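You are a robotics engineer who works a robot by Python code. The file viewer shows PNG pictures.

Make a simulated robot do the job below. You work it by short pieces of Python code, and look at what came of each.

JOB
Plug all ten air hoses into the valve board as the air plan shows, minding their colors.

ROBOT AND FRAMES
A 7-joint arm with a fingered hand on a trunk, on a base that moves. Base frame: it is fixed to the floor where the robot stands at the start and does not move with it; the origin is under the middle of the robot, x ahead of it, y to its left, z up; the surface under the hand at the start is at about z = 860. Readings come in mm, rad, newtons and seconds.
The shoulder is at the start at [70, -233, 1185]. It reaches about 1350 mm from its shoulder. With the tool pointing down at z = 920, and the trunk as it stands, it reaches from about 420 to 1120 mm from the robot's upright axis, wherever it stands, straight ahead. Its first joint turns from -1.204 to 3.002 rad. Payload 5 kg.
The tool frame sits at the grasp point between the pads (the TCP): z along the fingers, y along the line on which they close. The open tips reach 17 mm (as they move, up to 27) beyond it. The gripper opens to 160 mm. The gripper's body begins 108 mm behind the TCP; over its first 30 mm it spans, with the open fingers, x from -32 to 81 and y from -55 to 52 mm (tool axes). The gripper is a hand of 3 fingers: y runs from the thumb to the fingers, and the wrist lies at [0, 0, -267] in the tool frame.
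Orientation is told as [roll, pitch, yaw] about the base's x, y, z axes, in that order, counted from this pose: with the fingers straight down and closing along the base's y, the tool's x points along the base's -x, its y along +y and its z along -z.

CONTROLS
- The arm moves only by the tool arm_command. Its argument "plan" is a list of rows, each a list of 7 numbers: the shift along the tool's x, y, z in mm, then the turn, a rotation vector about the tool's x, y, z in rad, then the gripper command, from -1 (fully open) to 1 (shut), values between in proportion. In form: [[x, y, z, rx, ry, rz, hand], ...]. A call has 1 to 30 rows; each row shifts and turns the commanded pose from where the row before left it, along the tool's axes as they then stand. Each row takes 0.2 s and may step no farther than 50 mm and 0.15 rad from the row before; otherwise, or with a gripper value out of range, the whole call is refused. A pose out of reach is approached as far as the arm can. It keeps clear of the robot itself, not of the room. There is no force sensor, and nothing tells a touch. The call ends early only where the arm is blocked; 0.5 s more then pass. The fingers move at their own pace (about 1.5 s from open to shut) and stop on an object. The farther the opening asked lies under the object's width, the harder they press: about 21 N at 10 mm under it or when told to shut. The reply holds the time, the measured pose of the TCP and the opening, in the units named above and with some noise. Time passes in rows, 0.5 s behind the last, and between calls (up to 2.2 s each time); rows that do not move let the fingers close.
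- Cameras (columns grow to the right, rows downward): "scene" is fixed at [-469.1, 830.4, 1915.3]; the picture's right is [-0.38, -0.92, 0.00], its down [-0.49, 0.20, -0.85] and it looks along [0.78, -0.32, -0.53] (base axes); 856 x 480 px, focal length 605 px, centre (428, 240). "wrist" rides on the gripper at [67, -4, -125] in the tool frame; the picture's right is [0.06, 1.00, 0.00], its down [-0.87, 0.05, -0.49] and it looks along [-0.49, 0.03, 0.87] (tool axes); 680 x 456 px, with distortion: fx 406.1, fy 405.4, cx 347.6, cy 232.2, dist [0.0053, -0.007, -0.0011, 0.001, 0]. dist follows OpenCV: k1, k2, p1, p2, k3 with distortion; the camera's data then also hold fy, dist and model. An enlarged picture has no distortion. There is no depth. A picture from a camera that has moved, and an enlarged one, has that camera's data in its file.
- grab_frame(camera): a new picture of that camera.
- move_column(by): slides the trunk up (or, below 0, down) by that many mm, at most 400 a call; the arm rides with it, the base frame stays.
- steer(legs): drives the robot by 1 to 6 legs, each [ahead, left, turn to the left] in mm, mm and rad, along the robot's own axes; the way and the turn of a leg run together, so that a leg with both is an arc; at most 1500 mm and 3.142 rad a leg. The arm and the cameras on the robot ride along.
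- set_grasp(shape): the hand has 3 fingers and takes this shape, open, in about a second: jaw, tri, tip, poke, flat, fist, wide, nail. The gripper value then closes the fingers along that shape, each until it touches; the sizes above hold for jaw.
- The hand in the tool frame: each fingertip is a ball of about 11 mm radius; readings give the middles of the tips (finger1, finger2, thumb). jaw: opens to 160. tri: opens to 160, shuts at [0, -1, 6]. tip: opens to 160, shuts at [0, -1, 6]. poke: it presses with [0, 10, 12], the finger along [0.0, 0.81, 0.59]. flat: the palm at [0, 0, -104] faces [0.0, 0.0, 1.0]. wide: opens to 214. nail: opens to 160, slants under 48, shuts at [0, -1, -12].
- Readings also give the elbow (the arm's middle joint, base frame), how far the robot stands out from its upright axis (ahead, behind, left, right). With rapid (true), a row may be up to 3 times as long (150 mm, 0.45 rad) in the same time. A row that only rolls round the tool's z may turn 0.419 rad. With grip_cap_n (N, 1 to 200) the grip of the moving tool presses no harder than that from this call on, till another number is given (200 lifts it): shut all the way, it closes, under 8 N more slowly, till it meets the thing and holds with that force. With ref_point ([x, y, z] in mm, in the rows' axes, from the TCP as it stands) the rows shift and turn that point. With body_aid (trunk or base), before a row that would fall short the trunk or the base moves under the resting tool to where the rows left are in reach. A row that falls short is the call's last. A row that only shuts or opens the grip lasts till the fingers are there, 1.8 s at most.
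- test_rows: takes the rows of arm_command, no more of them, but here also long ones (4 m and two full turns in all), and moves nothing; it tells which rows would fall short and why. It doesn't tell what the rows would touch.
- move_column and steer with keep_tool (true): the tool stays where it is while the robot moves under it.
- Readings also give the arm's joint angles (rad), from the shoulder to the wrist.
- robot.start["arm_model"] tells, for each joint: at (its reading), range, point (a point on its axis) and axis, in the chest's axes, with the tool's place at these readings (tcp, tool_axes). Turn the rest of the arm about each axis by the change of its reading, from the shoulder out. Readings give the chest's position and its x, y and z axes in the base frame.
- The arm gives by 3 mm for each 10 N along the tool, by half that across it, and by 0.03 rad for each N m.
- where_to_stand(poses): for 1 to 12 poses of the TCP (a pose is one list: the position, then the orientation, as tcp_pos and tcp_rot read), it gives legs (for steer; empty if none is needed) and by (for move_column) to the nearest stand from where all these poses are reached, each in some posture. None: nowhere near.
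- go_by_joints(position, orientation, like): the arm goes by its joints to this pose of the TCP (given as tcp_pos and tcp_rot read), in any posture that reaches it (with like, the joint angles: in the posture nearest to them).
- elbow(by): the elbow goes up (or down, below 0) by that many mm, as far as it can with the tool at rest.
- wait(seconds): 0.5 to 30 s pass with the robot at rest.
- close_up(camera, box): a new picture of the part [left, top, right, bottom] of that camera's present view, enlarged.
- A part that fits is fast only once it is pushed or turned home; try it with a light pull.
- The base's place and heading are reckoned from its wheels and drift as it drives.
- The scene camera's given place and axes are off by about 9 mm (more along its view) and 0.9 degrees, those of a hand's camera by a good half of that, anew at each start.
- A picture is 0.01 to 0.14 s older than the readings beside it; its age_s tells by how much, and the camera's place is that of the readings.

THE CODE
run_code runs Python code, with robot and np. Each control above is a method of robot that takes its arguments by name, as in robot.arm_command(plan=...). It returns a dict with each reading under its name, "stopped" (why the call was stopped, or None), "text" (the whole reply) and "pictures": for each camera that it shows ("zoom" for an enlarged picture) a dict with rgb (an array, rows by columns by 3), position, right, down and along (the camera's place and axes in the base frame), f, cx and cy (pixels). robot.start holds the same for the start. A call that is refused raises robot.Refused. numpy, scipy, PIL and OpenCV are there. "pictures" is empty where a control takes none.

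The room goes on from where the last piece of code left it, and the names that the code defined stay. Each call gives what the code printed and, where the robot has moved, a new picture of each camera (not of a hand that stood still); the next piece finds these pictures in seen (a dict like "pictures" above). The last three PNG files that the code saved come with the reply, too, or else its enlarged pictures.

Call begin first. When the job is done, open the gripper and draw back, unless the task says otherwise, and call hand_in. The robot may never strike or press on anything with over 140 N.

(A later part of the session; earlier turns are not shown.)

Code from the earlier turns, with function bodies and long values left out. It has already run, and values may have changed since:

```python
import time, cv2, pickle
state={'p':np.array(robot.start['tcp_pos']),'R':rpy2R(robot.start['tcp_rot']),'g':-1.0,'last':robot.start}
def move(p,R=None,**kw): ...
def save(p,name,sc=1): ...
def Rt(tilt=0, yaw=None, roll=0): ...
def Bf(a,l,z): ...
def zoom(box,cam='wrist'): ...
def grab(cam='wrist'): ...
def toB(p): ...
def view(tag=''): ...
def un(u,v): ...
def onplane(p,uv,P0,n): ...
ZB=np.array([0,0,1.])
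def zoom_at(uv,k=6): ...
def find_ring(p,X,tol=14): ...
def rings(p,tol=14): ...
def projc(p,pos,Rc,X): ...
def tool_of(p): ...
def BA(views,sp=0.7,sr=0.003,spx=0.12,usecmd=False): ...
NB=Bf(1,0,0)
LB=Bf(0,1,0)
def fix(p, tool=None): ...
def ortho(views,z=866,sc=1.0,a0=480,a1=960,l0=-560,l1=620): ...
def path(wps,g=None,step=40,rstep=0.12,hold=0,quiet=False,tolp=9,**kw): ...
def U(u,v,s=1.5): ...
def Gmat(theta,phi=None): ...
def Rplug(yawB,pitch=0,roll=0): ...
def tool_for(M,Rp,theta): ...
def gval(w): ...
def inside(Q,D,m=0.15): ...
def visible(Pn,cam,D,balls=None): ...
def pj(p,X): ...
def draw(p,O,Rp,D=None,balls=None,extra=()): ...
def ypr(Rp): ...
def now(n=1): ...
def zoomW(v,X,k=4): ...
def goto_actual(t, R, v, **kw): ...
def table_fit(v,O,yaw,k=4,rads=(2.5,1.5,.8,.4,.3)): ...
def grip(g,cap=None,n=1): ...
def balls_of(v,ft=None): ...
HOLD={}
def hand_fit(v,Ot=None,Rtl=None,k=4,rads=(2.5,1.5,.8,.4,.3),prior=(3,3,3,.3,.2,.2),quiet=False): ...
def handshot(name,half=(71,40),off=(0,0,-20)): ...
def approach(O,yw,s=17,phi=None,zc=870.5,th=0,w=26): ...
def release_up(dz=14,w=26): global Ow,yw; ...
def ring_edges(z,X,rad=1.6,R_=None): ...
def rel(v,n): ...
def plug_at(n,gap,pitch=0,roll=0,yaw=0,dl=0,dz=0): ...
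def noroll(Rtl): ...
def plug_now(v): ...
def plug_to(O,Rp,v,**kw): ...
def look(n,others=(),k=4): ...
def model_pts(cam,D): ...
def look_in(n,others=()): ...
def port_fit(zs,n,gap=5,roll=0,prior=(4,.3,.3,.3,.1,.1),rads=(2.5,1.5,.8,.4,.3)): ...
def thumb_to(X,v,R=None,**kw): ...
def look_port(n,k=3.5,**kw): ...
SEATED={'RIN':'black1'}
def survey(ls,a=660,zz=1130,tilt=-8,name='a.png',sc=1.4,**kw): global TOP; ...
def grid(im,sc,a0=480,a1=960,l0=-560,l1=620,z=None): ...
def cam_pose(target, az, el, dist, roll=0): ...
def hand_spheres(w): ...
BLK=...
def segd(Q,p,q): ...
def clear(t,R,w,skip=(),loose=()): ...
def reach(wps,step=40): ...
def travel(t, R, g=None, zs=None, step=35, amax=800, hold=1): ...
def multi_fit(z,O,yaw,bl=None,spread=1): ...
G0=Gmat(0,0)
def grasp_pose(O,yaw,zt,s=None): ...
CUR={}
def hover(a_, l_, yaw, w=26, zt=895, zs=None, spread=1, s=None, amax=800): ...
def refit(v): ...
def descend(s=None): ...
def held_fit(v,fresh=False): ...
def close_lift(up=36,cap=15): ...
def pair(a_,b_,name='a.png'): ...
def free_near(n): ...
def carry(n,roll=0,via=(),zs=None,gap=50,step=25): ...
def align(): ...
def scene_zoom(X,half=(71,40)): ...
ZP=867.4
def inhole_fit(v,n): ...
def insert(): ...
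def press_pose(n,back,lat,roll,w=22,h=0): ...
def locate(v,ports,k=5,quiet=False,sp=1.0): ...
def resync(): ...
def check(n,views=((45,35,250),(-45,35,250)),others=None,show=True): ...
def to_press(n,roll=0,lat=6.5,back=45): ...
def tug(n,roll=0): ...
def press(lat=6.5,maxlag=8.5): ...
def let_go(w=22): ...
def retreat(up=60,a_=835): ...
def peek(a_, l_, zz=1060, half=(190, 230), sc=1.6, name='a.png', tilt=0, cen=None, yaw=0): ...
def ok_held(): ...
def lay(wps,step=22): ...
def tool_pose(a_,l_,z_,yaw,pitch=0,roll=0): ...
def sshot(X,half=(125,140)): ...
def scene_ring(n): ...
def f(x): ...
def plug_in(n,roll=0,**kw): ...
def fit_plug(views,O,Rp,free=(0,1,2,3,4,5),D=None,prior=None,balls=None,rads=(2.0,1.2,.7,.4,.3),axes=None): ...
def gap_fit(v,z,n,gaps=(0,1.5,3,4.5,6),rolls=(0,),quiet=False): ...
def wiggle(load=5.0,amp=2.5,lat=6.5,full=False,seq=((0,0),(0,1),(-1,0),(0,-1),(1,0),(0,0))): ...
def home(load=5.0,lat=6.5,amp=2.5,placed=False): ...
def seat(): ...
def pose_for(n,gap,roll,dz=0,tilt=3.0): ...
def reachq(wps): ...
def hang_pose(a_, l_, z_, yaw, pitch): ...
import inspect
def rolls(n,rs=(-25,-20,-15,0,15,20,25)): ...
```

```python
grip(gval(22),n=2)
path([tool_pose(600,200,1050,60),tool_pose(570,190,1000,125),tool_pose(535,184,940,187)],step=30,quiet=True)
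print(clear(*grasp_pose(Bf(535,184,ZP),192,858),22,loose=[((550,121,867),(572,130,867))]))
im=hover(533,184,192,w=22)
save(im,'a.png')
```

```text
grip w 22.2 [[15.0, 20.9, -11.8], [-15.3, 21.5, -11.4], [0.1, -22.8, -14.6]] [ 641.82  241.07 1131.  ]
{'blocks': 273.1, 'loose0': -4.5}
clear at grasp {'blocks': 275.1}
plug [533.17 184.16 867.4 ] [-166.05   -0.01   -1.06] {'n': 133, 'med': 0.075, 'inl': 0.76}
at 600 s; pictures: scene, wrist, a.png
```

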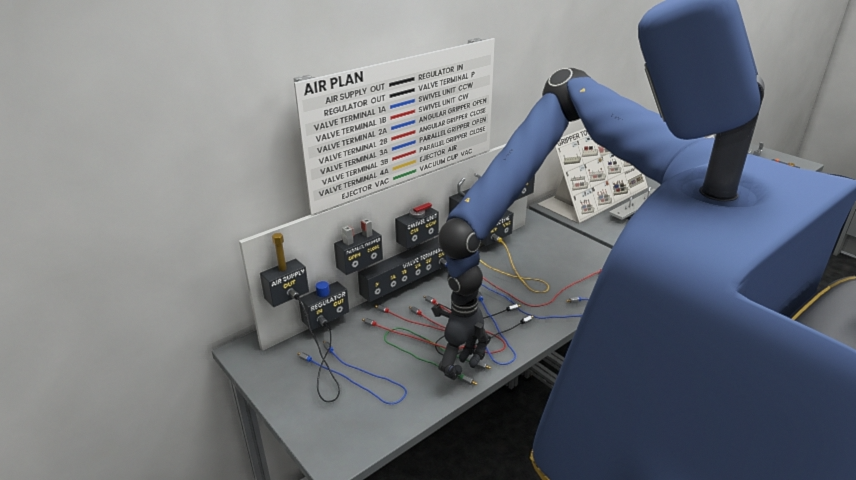

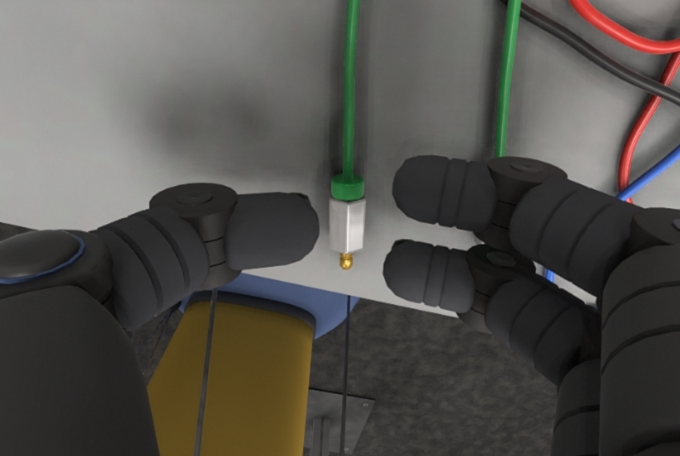

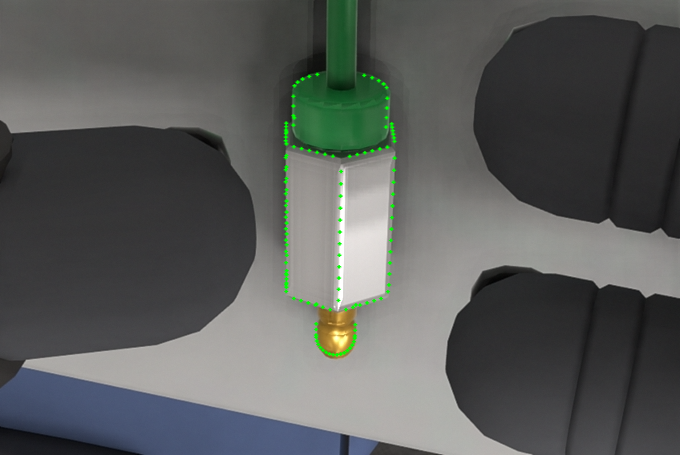

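```python
S_=hand_spheres(22);print(S_[np.argsort(-(S_[:,2]+S_[:,3]))][:24].round(1))
for (al) in (((550,121,867),(572,130,867)),):
    for w in (18,20,22):
        print(w,[clear(*grasp_pose(CUR['O'],CUR['yaw'],z),w,loose=[al])['loose0'] for z in (858,860,862,864)])
print('other',[clear(*grasp_pose(Bf(547,120,ZP),202,858),w,loose=[((536,185,867),(556,190,867))]) for w in (18,22)])
```

```text
[[ 15.   22.  -12.   10. ]
 [-15.   22.  -12.   10. ]
 [  0.  -23.  -13.   11. ]
 [-15.   28.8 -13.4  10.4]
 [ 15.   28.8 -13.4  10.4]
 [  0.  -29.2 -15.2  11.5]
 [ 15.   35.5 -14.8  10.8]
 [-15.   35.5 -14.8  10.8]
 [-15.   42.2 -16.1  11.1]
 [ 15.   42.2 -16.1  11.1]
 [  0.  -35.5 -17.5  12. ]
 [ 15.   49.  -17.5  11.5]
 [-15.   49.  -17.5  11.5]
 [ 15.   49.  -17.5  11.5]
 [-15.   49.  -17.5  11.5]
 [  0.  -41.8 -19.8  12.5]
 [  0.  -48.  -22.   13. ]
 [  0.  -48.  -22.   13. ]
 [ 15.   55.  -26.1  11.8]
 [-15.   55.  -26.1  11.8]
 [  0.  -53.2 -31.5  13.5]
 [-15.   61.  -34.8  12. ]
 [ 15.   61.  -34.8  12. ]
 [  0.  -58.5 -41.   14. ]]
18 [-2.0, -1.0, 0.2, 1.5]
20 [-2.9, -1.8, -0.6, 0.7]
22 [-3.8, -2.6, -1.4, 0.0]
other [{'blocks': 266.3, 'loose0': 0.4}, {'blocks': 266.3, 'loose0': -1.2}]
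at 600 s; pictures: none, as the robot has not moved
```

```python
grip(gval(18.5),n=3)
im0=descend();im1=close_lift();pair(im0,im1);print(ok_held())
```

```text
grip w 18.1 [[15.2, 20.1, -11.8], [-15.7, 20.0, -12.2], [0.2, -21.9, -12.9]] [560.96 189.31 892.8 ]
down: O in tool [-23.84  -0.82  -9.25] tcp z 858.2 {'n': 132, 'med': 0.054, 'inl': 0.8}
down: O in tool [-24.46  -0.88  -9.05] tcp z 858.2 {'n': 132, 'med': 0.055, 'inl': 0.81}
held O [-26.28   0.32  -3.81] phi 1.2 lean 0.6 {'n': 72, 'med': 0.057, 'inl': 0.76} w 0.0
[[15.6, 3.9, -11.0], [-15.4, 14.5, -11.5], [0.2, -14.3, -13.2]]
True
at 607 s; pictures: scene, wrist, a.png
```

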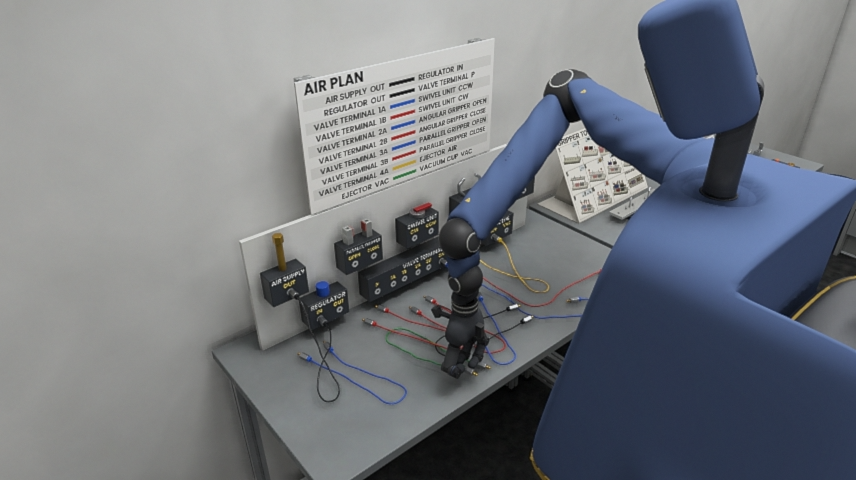

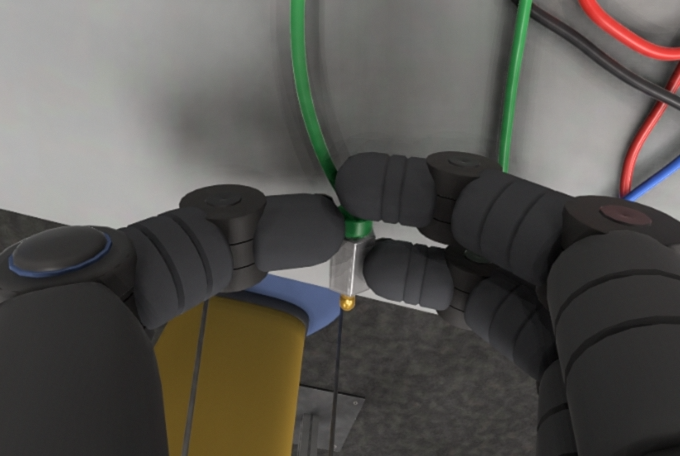

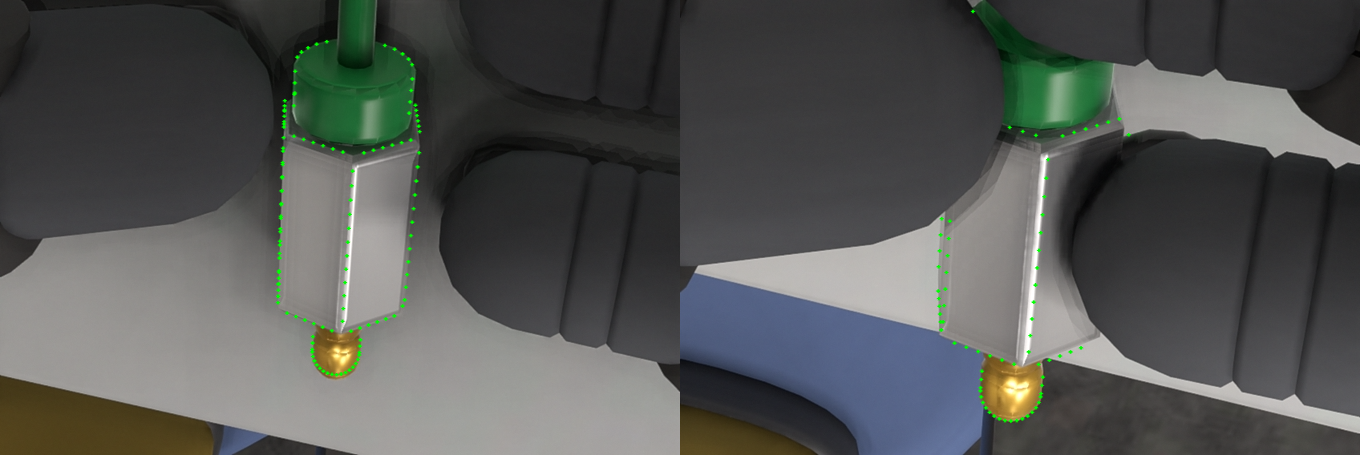

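```python
wps=[tool_pose(510,260,920,165),tool_pose(490,380,930,140),tool_pose(480,500,940,125),tool_pose(480,580,945,115)]
print(reachq(wps))
if reach(wps): path(wps,step=18,hold=2)
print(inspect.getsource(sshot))
save(sshot(Bf(680,250,865),130),'a.png')
```

```text
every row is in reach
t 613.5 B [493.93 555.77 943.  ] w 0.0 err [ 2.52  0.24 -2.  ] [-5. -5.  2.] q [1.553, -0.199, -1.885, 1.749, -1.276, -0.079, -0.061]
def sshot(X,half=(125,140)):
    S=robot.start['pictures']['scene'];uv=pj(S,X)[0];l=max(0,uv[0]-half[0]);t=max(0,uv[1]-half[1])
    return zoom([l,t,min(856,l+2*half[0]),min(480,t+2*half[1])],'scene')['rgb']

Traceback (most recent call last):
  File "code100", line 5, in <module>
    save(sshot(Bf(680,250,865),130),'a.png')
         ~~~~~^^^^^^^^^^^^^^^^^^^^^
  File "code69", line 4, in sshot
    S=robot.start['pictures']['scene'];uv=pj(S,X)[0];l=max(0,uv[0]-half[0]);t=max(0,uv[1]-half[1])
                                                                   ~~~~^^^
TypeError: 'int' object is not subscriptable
at 613 s; pictures: scene, wrist
```

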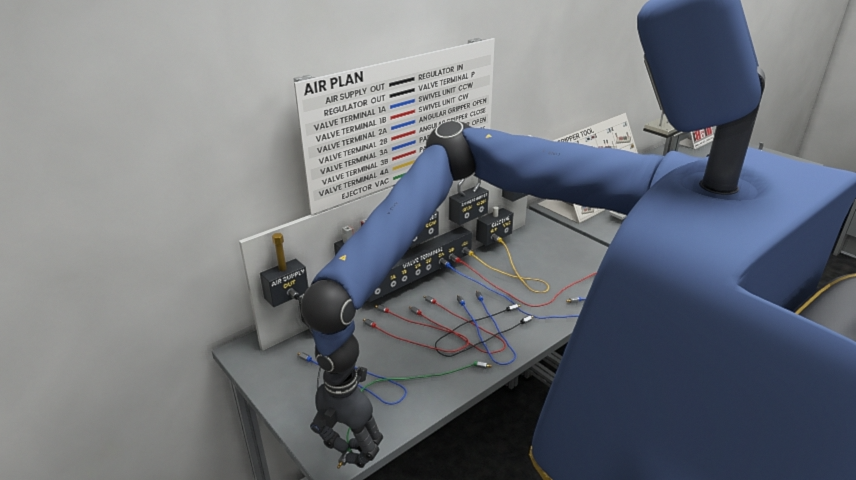

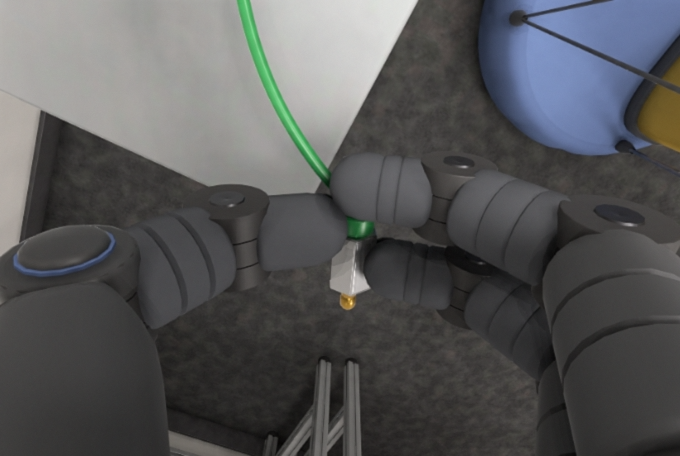

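```python
save(sshot(Bf(640,250,865),(130,90)),'a.png')
for pitch in (30,45):
    wps=[tool_pose(560,520,1050,80),tool_pose(660,400,1200,35,10),hang_pose(640,270,1380,0,pitch-10),hang_pose(620,220,1550,0,pitch)]
    print(pitch,reachq(wps))
```

```text
30 every row is in reach
45 every row is in reach
at 613 s; pictures: scene, wrist, a.png
```

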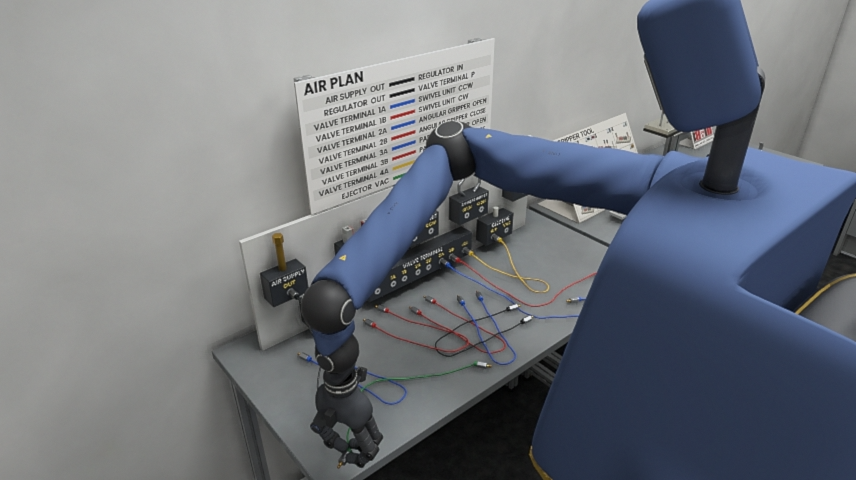

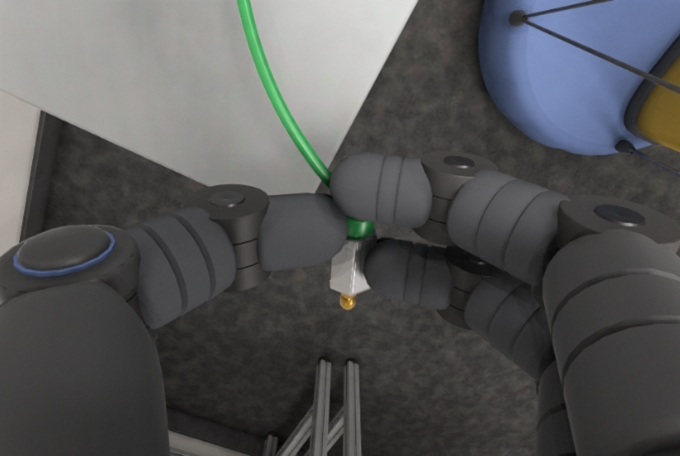

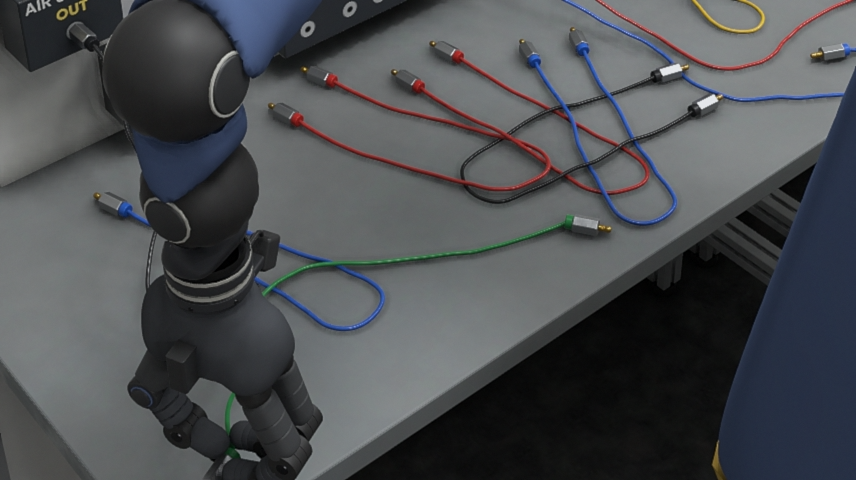

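```python
wps=[tool_pose(560,520,1050,80),tool_pose(660,400,1200,35,10),hang_pose(630,260,1380,0,25),hang_pose(620,220,1545,0,35)]
path(wps,step=22,rstep=.1,hold=2)
for pitch in (30,45):
  for yaw in (0,-25):
    wps=[hang_pose(720,-100,1550,yaw/2,pitch),hang_pose(810,-505,1550,yaw,pitch),hang_pose(810,-505,1460,yaw,pitch),hang_pose(700,-495,1340,yaw,pitch-10),hang_pose(655,-420,1240,yaw/2,20),hang_pose(740,-345,1100,0,5)]
    print(pitch,yaw,reachq(wps))
im=held_fit(now(),True);save(im,'a.png')
```

```text
t 622.6 B [ 651.27  221.52 1527.  ] w 0.0 err [ 2.26  1.52 -2.51] [-2.  1.  4.] q [2.618, 0.449, -1.876, 2.176, -1.267, 0.257, 1.707]
30 0 every row is in reach
30 -25 every row is in reach
45 0 every row is in reach
45 -25 every row is in reach
held O [-25.55   0.4   -4.12] phi 1.4 lean 0.3 {'n': 65, 'med': 0.048, 'inl': 0.68} w 0.0
at 624 s; pictures: scene, wrist, a.png
```

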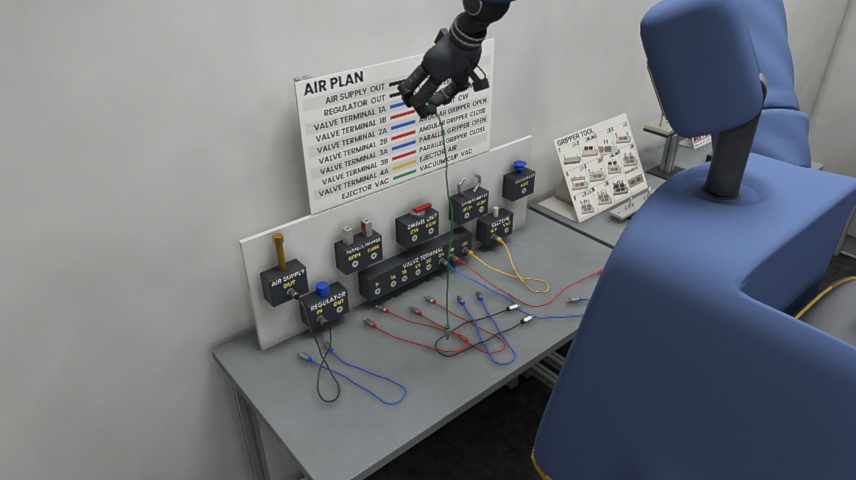

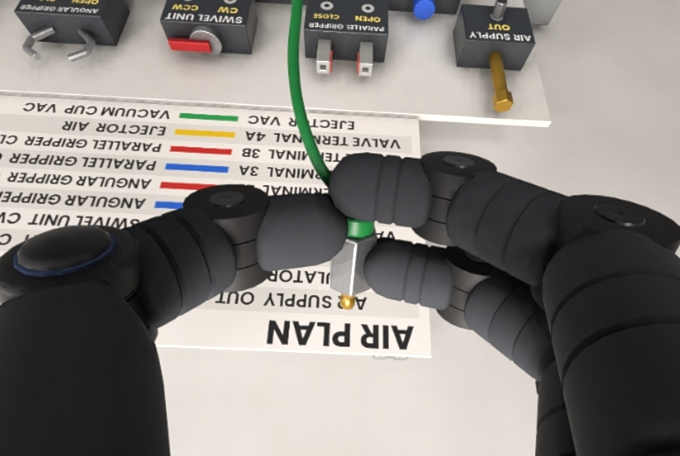

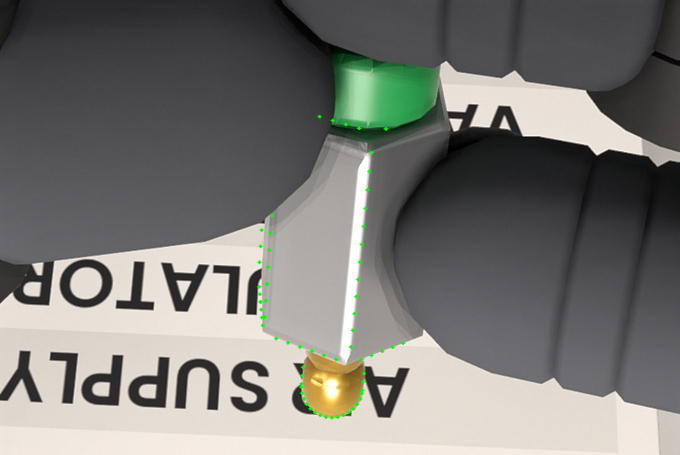

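```python
path([hang_pose(720,-100,1555,0,35),hang_pose(800,-495,1555,0,35)],step=25,rstep=.1,hold=6)
path([hang_pose(800,-495,1490,0,35)],step=12,hold=4)
save(sshot(Bf(780,-450,900),(90,70)),'a.png')
```

```text
t 634.7 B [ 835.31 -494.9  1545.2 ] w 0.0 err [6.3  0.1  5.69] [-2. -2. -2.] q [2.644, 1.117, -2.288, 1.323, -1.328, 0.251, 0.169]
t 636.9 B [ 832.52 -491.74 1479.  ] w 0.0 err [3.51 3.26 4.49] [-1. -2. -2.] q [2.574, 1.201, -2.239, 1.417, -1.293, 0.169, 0.197]
at 637 s; pictures: scene, wrist, a.png
```

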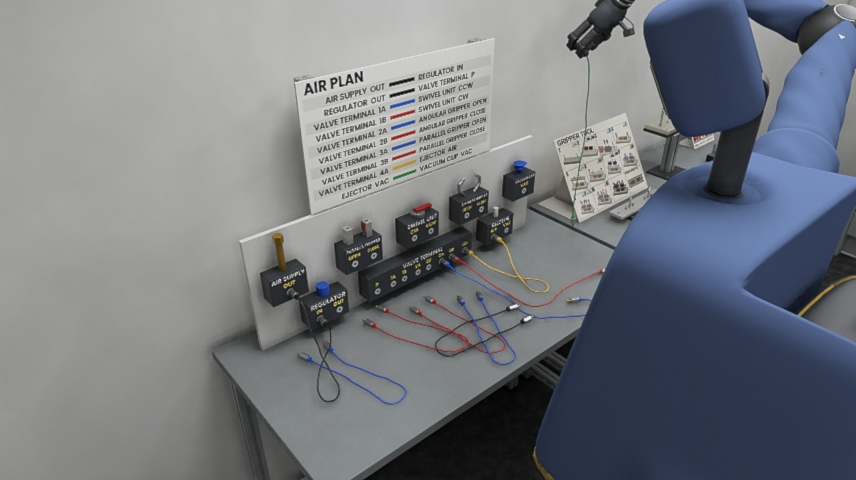

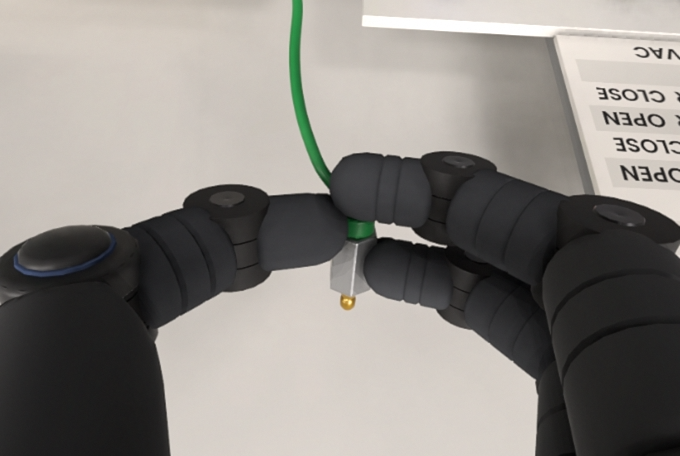

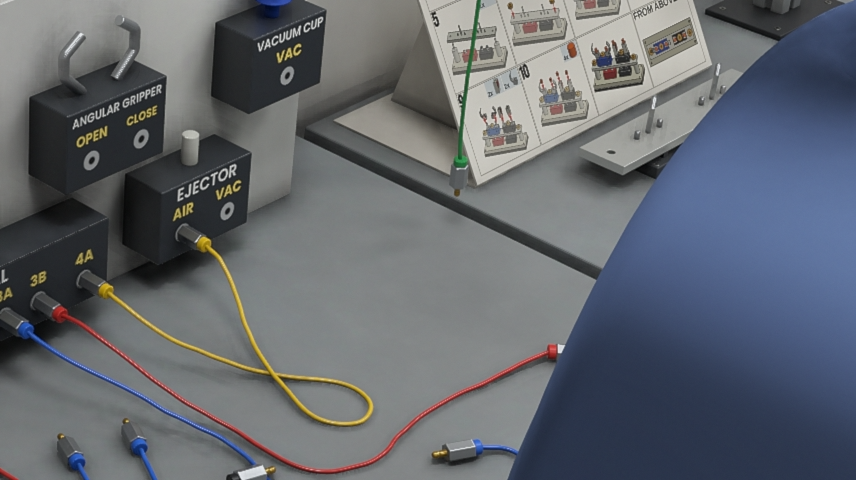

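```python
wps=[hang_pose(800,-490,1452,0,35),hang_pose(760,-485,1410,0,33),hang_pose(690,-475,1340,0,30),hang_pose(660,-440,1280,0,25),hang_pose(660,-400,1230,0,20),hang_pose(690,-360,1160,0,12),hang_pose(735,-345,1090,0,5),hang_pose(745,-338,1020,0,0)]
print(reachq(wps))
path(wps,step=14,rstep=.1,hold=3)
save(sshot(Bf(780,-450,900),(90,70)),'a.png')
```

```text
every row is in reach
t 649.7 B [ 779.47 -337.75 1023.1 ] w 0.0 err [3.47 0.25 3.1 ] [-5. -2. -0.] q [1.909, 1.023, -2.232, 1.52, -1.21, 0.18, 0.482]
at 650 s; pictures: scene, wrist, a.png
```

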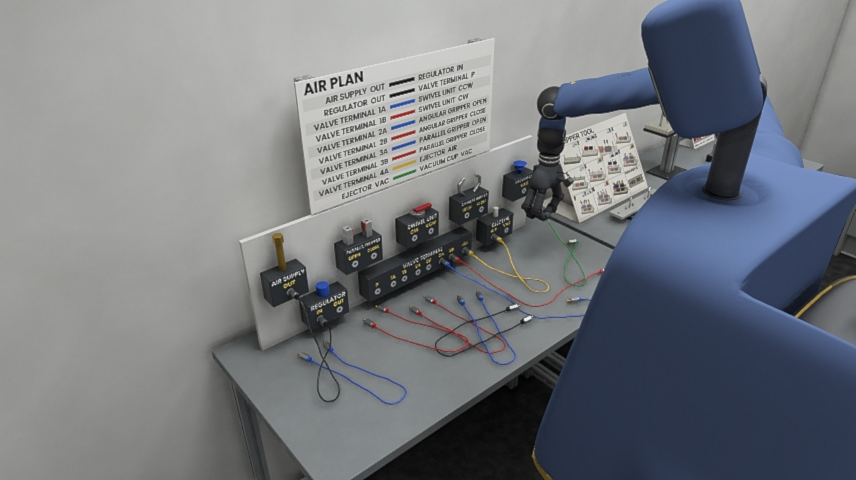

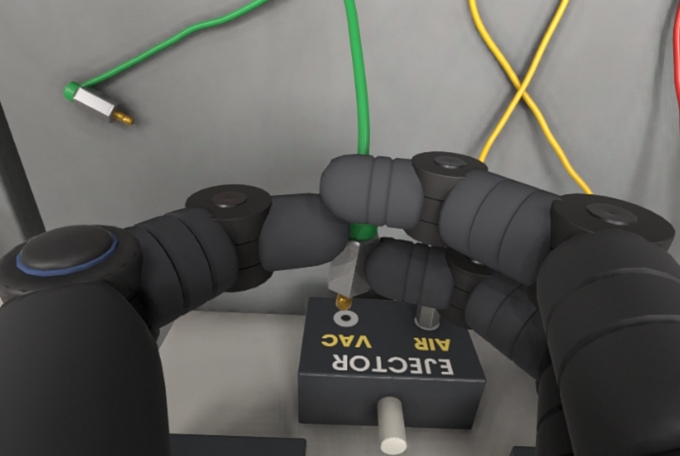

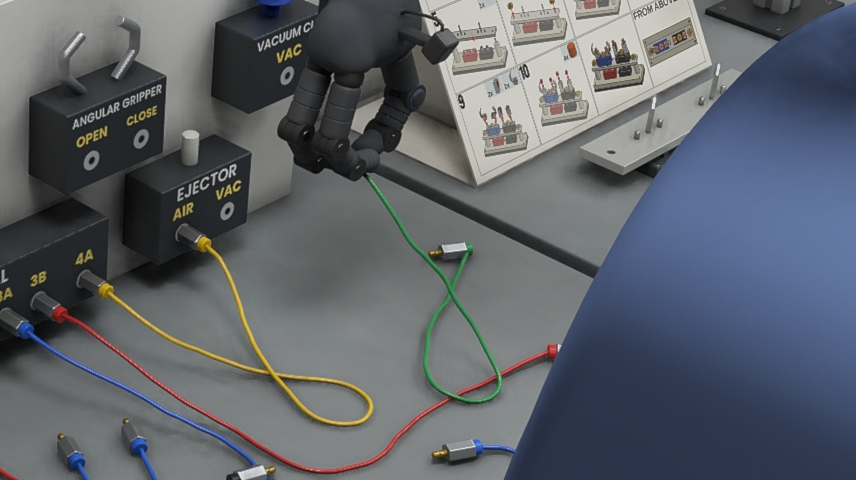

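```python
im=held_fit(now(),True)
rolls('EVAC',(10,15,20,25))
if ok_held(): plug_in('EVAC',roll=18,zs=960)
else: save(im,'a.png')
```

```text
held O [-26.49  -0.24  -3.71] phi 5.7 lean 0.1 {'n': 73, 'med': 0.041, 'inl': 0.89} w 0.0
10 {'blocks': 0.9, 'EAIR': 10.1} {'blocks': 0.9, 'EAIR': 5.7} {'blocks': 22.3, 'EAIR': 12.7}
15 {'blocks': 0.9, 'EAIR': 13.5} {'blocks': 0.9, 'EAIR': 10.0} {'blocks': 22.3, 'EAIR': 14.7}
20 {'blocks': 0.9} {'blocks': 0.9, 'EAIR': 14.3} {'blocks': 22.3}
25 {'blocks': 0.9} {'blocks': 0.9} {'blocks': 21.2}
clear at detent {'blocks': 0.9} open {'blocks': 0.9, 'EAIR': 12.6}
locate [('EVAC', 90)] d [ 0.4  -0.12  1.06] [ 0.   -0.02 -0.04] res 0.020
held O [-26.22  -0.37  -3.94] phi 6.3 lean 0.6 {'n': 73, 'med': 0.057, 'inl': 0.86} w 0.0
  tip-port [-48.03   0.39  15.85] ypr [-1.02  1.31 17.69] tool tilt 2.2
held O [-26.44  -0.41  -3.64] phi 6.3 lean 0.5 {'n': 73, 'med': 0.036, 'inl': 0.88} w 0.0
  tip-port [-10.03  -0.57  -0.8 ] ypr [-1.04  1.97 17.92] tool tilt 2.7
held O [-26.87  -0.4   -2.9 ] phi 6.1 lean 2.5 {'n': 75, 'med': 0.04, 'inl': 0.81} w 0.0
  tip-port [-4.02  1.05 -0.  ] ypr [ 0.26  0.18 17.97] tool tilt 2.6
held O [-27.52  -0.44  -2.43] phi 6.4 lean 1.4 {'n': 76, 'med': 0.063, 'inl': 0.78} w 0.0
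  tip-port [-2.31 -0.16 -0.34] ypr [-0.28  1.1  17.96] tool tilt 2.5
  hex front [-9.83 -0.76  1.89] slid 0.8 {'n': 52, 'med': 0.054, 'inl': 0.79} lag [-1.79  0.15 -5.18]
NOT IN
None
at 656 s; pictures: scene, wrist, a.png
```

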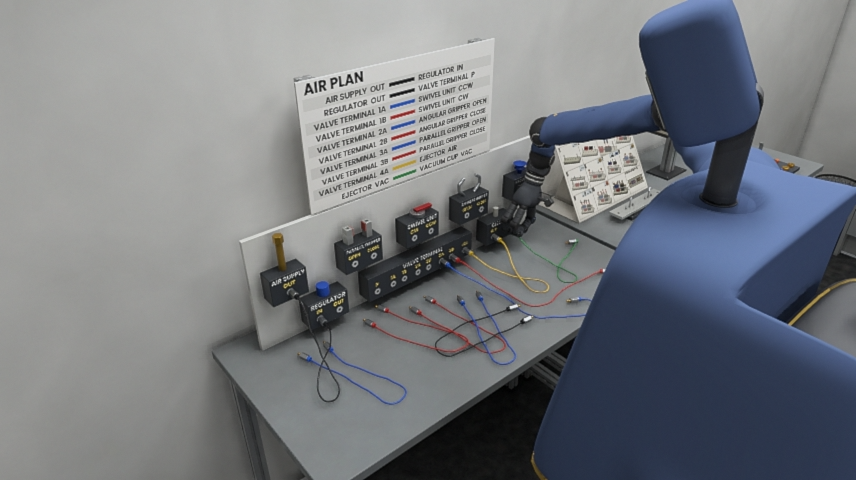

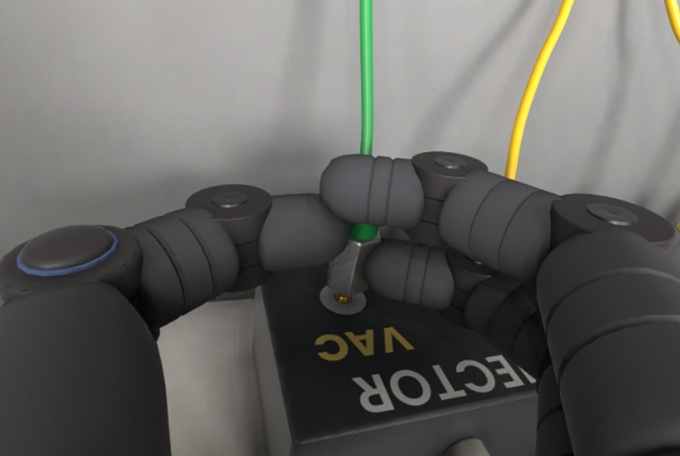

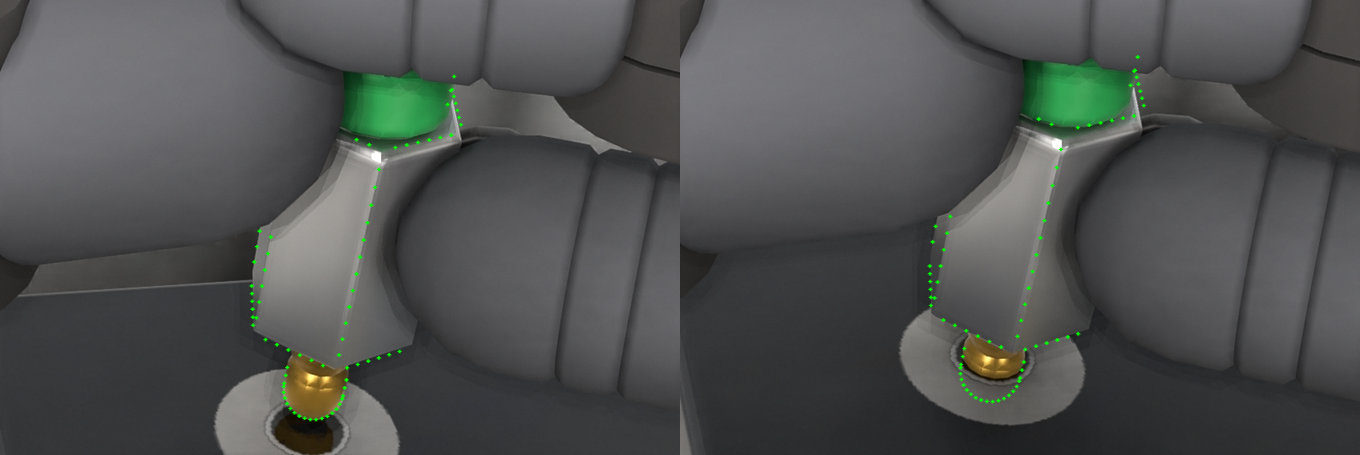

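```python
print(CUR['lag0'])
v=locate(now(),['EVAC']);print(clear(v['t'],v['R'],6),toB(state['p']-v['t']),toB(v['t']),ypr(v['R']@HOLD['R']))
print(BLK)
save(sshot(Bf(900,-350,1000),(40,50)),'a.png')
```

```text
-3.970817131131331
locate [('EVAC', 65)] d [0.2  0.28 0.71] [-0.01  0.04 -0.1 ] res 0.021
{'blocks': 5.3} [-1.79  0.15 -5.18] [ 881.99 -334.97  916.83] [-0.25  1.11 14.09]
[((384, 490), (1013, 1098)), ((280, 390), (893, 975)), ((160, 274), (1013, 1098)), ((-178, 212), (893, 975)), ((-40, 74), (1013, 1098)), ((-240, -126), (1013, 1098)), ((-360, -246), (893, 975)), ((-456, -350), (1013, 1098))]
at 656 s; pictures: a.png
```

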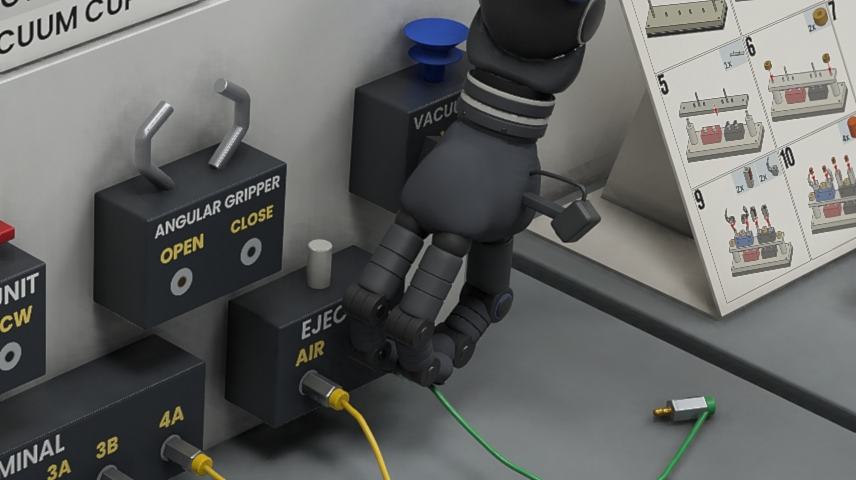

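```python
def more(d=4):
    n=CUR['n'];move(state['p']+NB*d,step=2,hold=1,quiet=True)
    v=locate(now(),[n],quiet=True);gap,sl,im=inhole_fit(v,n);CUR.update(v=v,gap=gap);return im
im=more(4.5);save(im,'a.png')
```

```text
hex front [-6.06 -0.32  0.54] slid 1.3 {'n': 51, 'med': 0.051, 'inl': 0.76} lag [-1.58  0.29 -3.51]
at 657 s; pictures: scene, wrist, a.png
```

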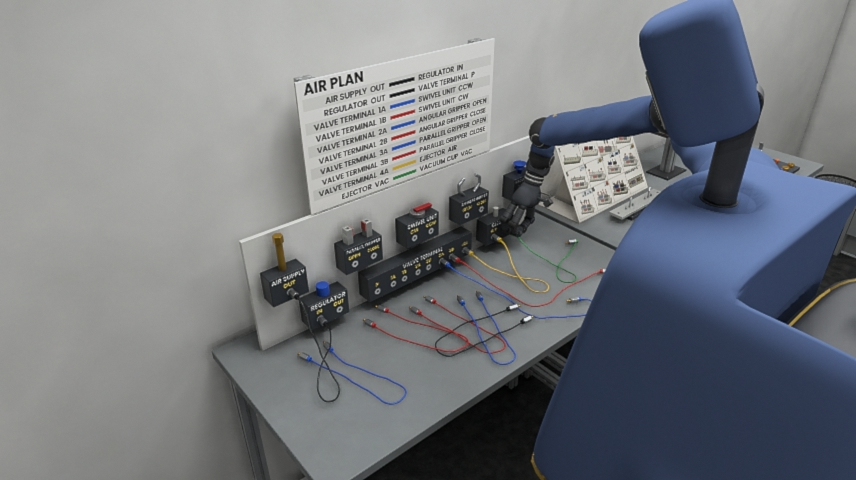

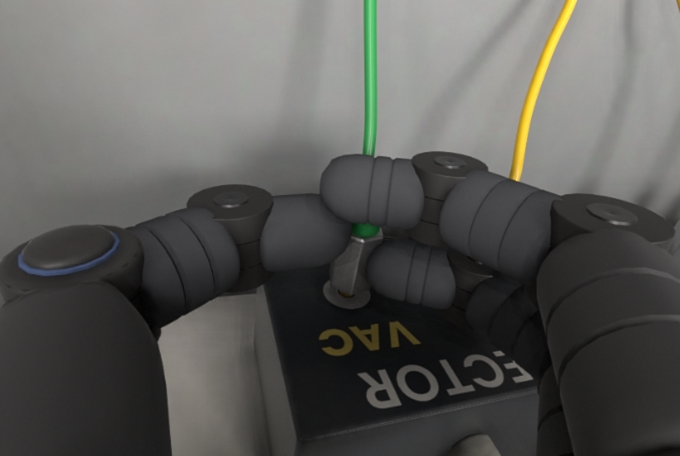

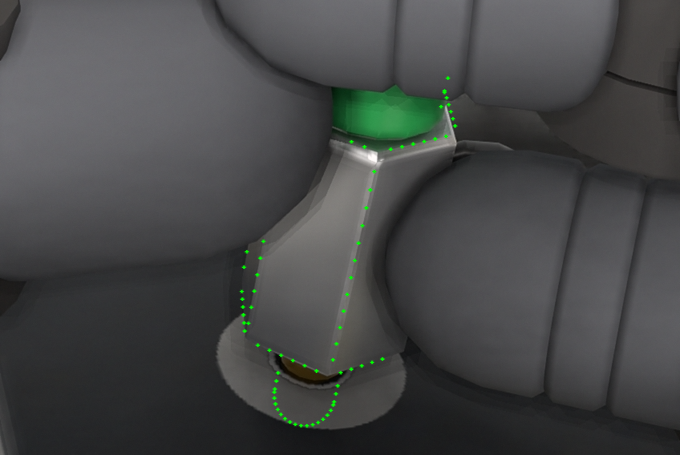

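```python
def finish():
    im0=let_go()
    if CUR['gap']>8.2: print('SLID OUT');save(im0,'a.png');return
    im1=home();pair(im0,im1);print(SEATED)
finish()
# allow the second push from a somewhat larger gap
def insert():
    n,v,e=CUR['n'],CUR['v'],CUR['e'];lag0=toB(state['p']-v['t'])[0];CUR['lag0']=lag0
    p1=state['p']-LB*e[1]-ZB*(e[2]-.2)
    path([(p1+NB*1,None),(p1+NB*(-e[0]+5.5),None,2.5)],hold=1,quiet=True)
    v=now();v=locate(v,[n],quiet=True);gap,sl,im=inhole_fit(v,n);lag=toB(state['p']-v['t'])[0]-lag0
    if sl<1.5 and gap>6.2 and (gap<9.5 or (gap<10.5 and lag<3)):
        move(state['p']+NB*min(4.5,gap-5.7+1.5),step=2,hold=1,quiet=True)
        v=now();v=locate(v,[n],quiet=True);gap,sl,im=inhole_fit(v,n)
    CUR.update(v=v,gap=gap);return im
```

```text
EVAC hex front [-6.17 -0.06  0.  ] ypr [ 0.57 -1.33 13.79] {'n': 108, 'med': 0.046, 'inl': 0.84}
before: gap 6.5 ball [-48.26   6.26  -0.34]
  ball back/lag 42.5/4.4 39.8/3.4 39.0/5.1 38.6/5.6 38.1/5.5 end 37.7/5.7
EVAC hex front [-0.74 -0.21  0.  ] ypr [1.39 2.16 9.77] {'n': 109, 'med': 0.072, 'inl': 0.68}
{'RIN': 'black1', 'SUP': np.float64(0.31), '3A': 1.07, 'EAIR': 0.56, '3B': 1.12, '4A': 0.87, 'EVAC': 0.74}
at 670 s; pictures: scene, wrist, a.png
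```

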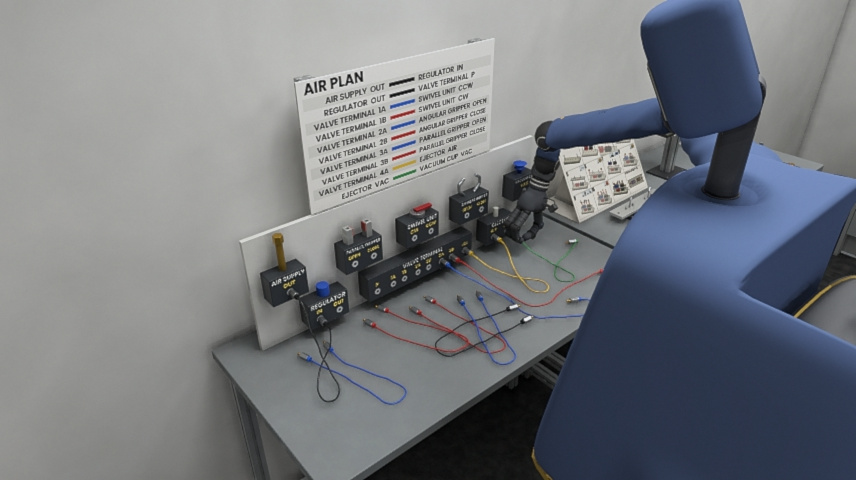

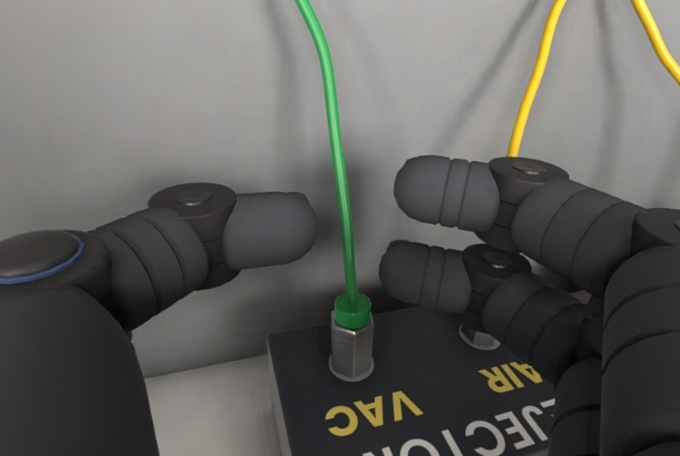

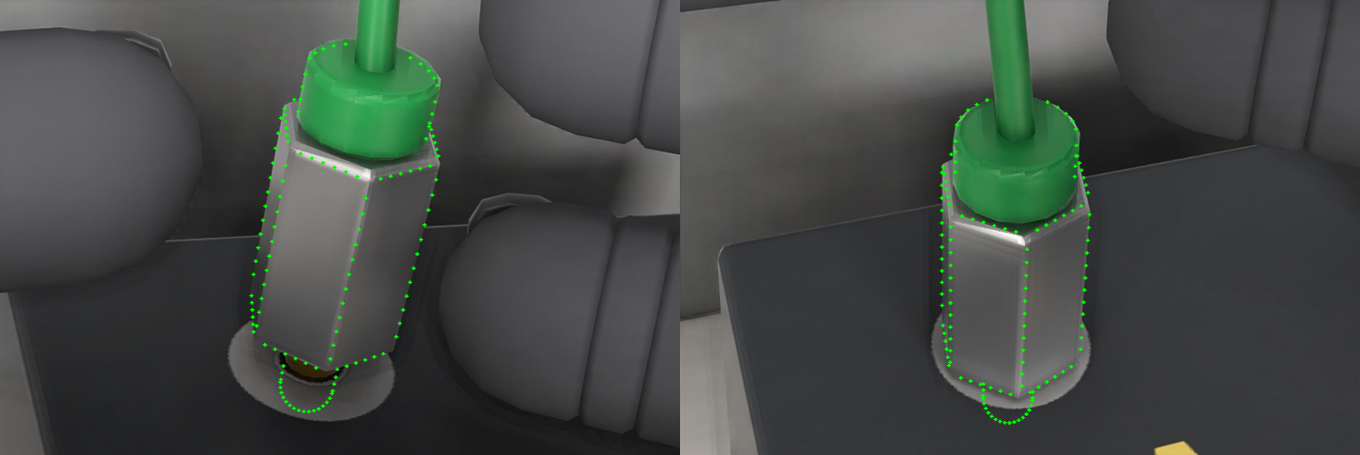

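```python
retreat()
v=peek(690,-440,zz=1080,half=(170,200),cen=730,sc=2)
```

```text
at 676 s; pictures: scene, wrist, a.png
```

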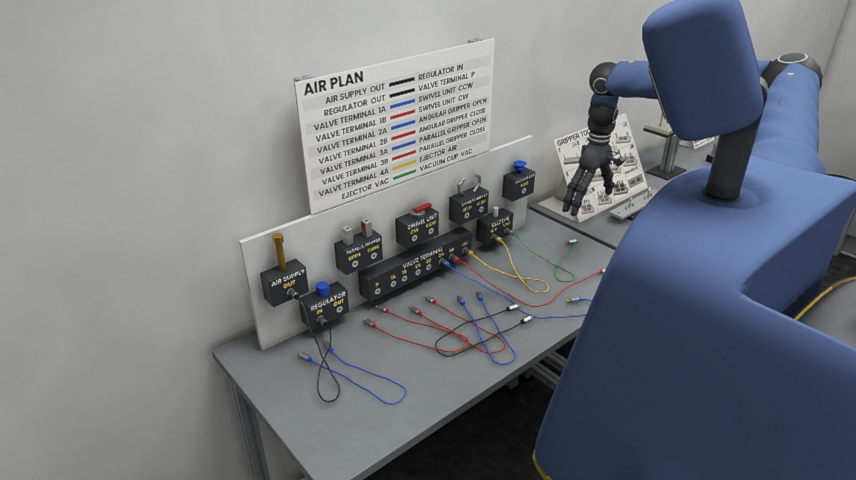

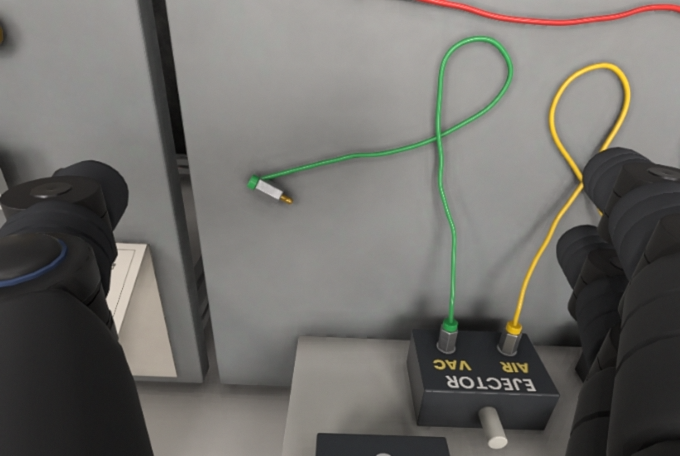

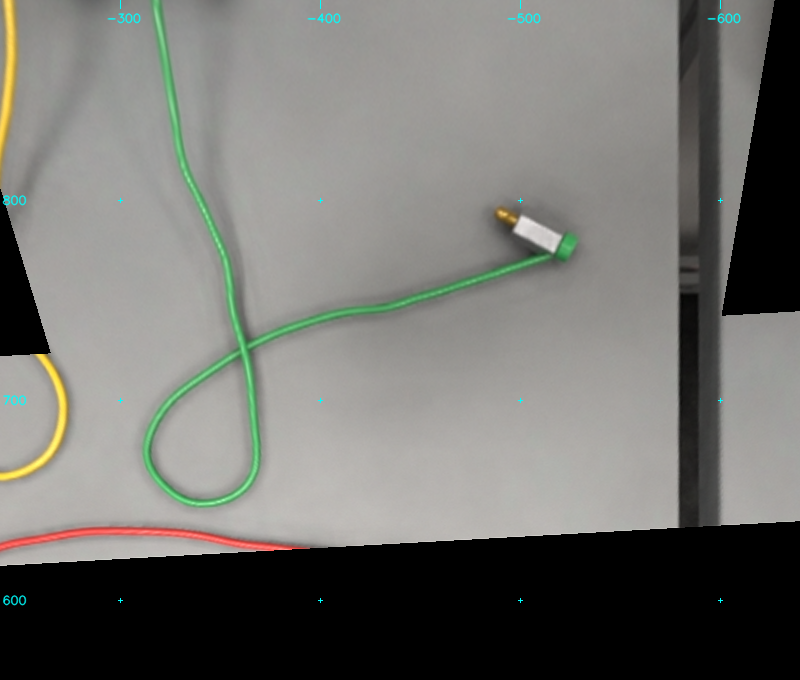

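```python
def hose_pose(a_,l_,z_,yaw):
    R=Rplug(yaw)@G0.T;return Bf(a_,l_,z_),R
def pinch_hose(a_,l_,yaw,w=20,zs=1000,cap=6):
    t,R=hose_pose(a_,l_,895,yaw)
    if np.linalg.norm((t-state['p'])[:2])>40: travel(t,R,g=gval(w),zs=zs,hold=2)
    else: move(t,R,g=gval(w),hold=2,quiet=True)
    v=now();goto_actual(*hose_pose(a_,l_,866,yaw),v,step=10,hold=1,quiet=True)
    v=now();goto_actual(*hose_pose(a_,l_,858.5,yaw),v,step=4,hold=2,quiet=True);v0=now()
    robot.arm_command(plan=[[0,0,0,0,0,0,1.]],grip_cap_n=cap);state['g']=1.
    p=state['p'];path([(p,None)]*4+[(p+[0,0,14],None,4)],hold=2,quiet=True);v1=now()
    return v0['rgb'],v1['rgb']
grip(gval(20),n=2)
im0,im1=pinch_hose(759,-468,-72,zs=980);pair(im0,im1)
```

```text
grip w 20.2 [[15.4, 20.3, -10.4], [-15.1, 19.9, -11.7], [-0.1, -22.5, -13.7]] [ 694.14 -439.93 1084.4 ]
at 689 s; pictures: scene, wrist, a.png
```

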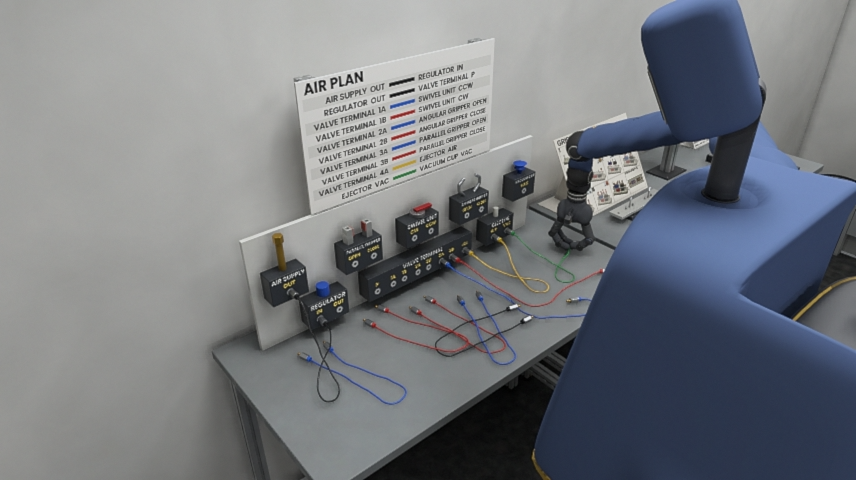

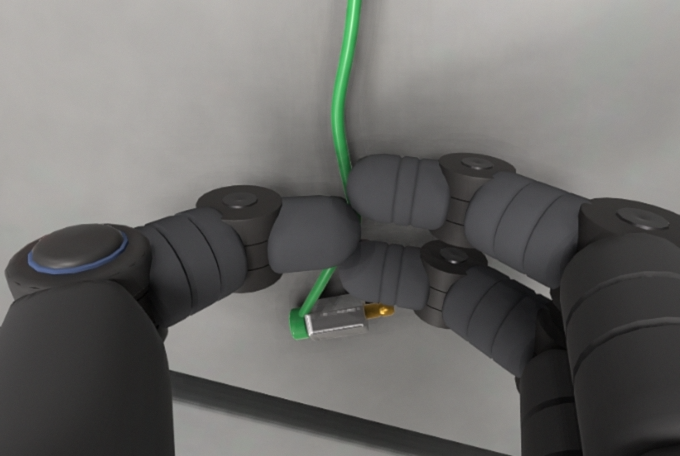

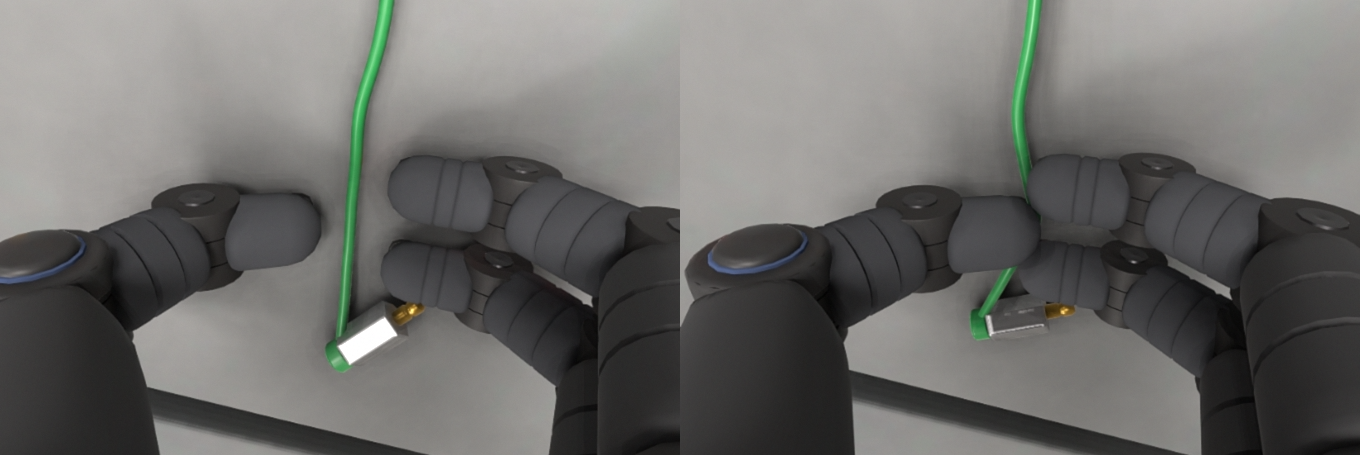

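```python
path([hose_pose(730,-460,872,-50),hose_pose(692,-455,870,-22)],step=8,hold=2,quiet=True)
im0=now()['rgb']
move(state['p']-[0,0,5],quiet=True)
grip(gval(22),cap=200,n=2)
move(state['p']+[0,0,50],step=12,hold=2,quiet=True)
v=now();kw=dict(a0=620,a1=860,l0=-590,l1=-330);v['open']=False
pair(im0,cv2.resize(grid(ortho([v],sc=1.9,**kw),1.9,**kw),(494,456)))
```

```text
grip w 21.0 [[15.8, 21.4, -12.4], [-15.8, 21.8, -11.0], [0.6, -23.3, -13.7]] [ 696.98 -456.51  868.2 ]
at 695 s; pictures: scene, wrist, a.png
```

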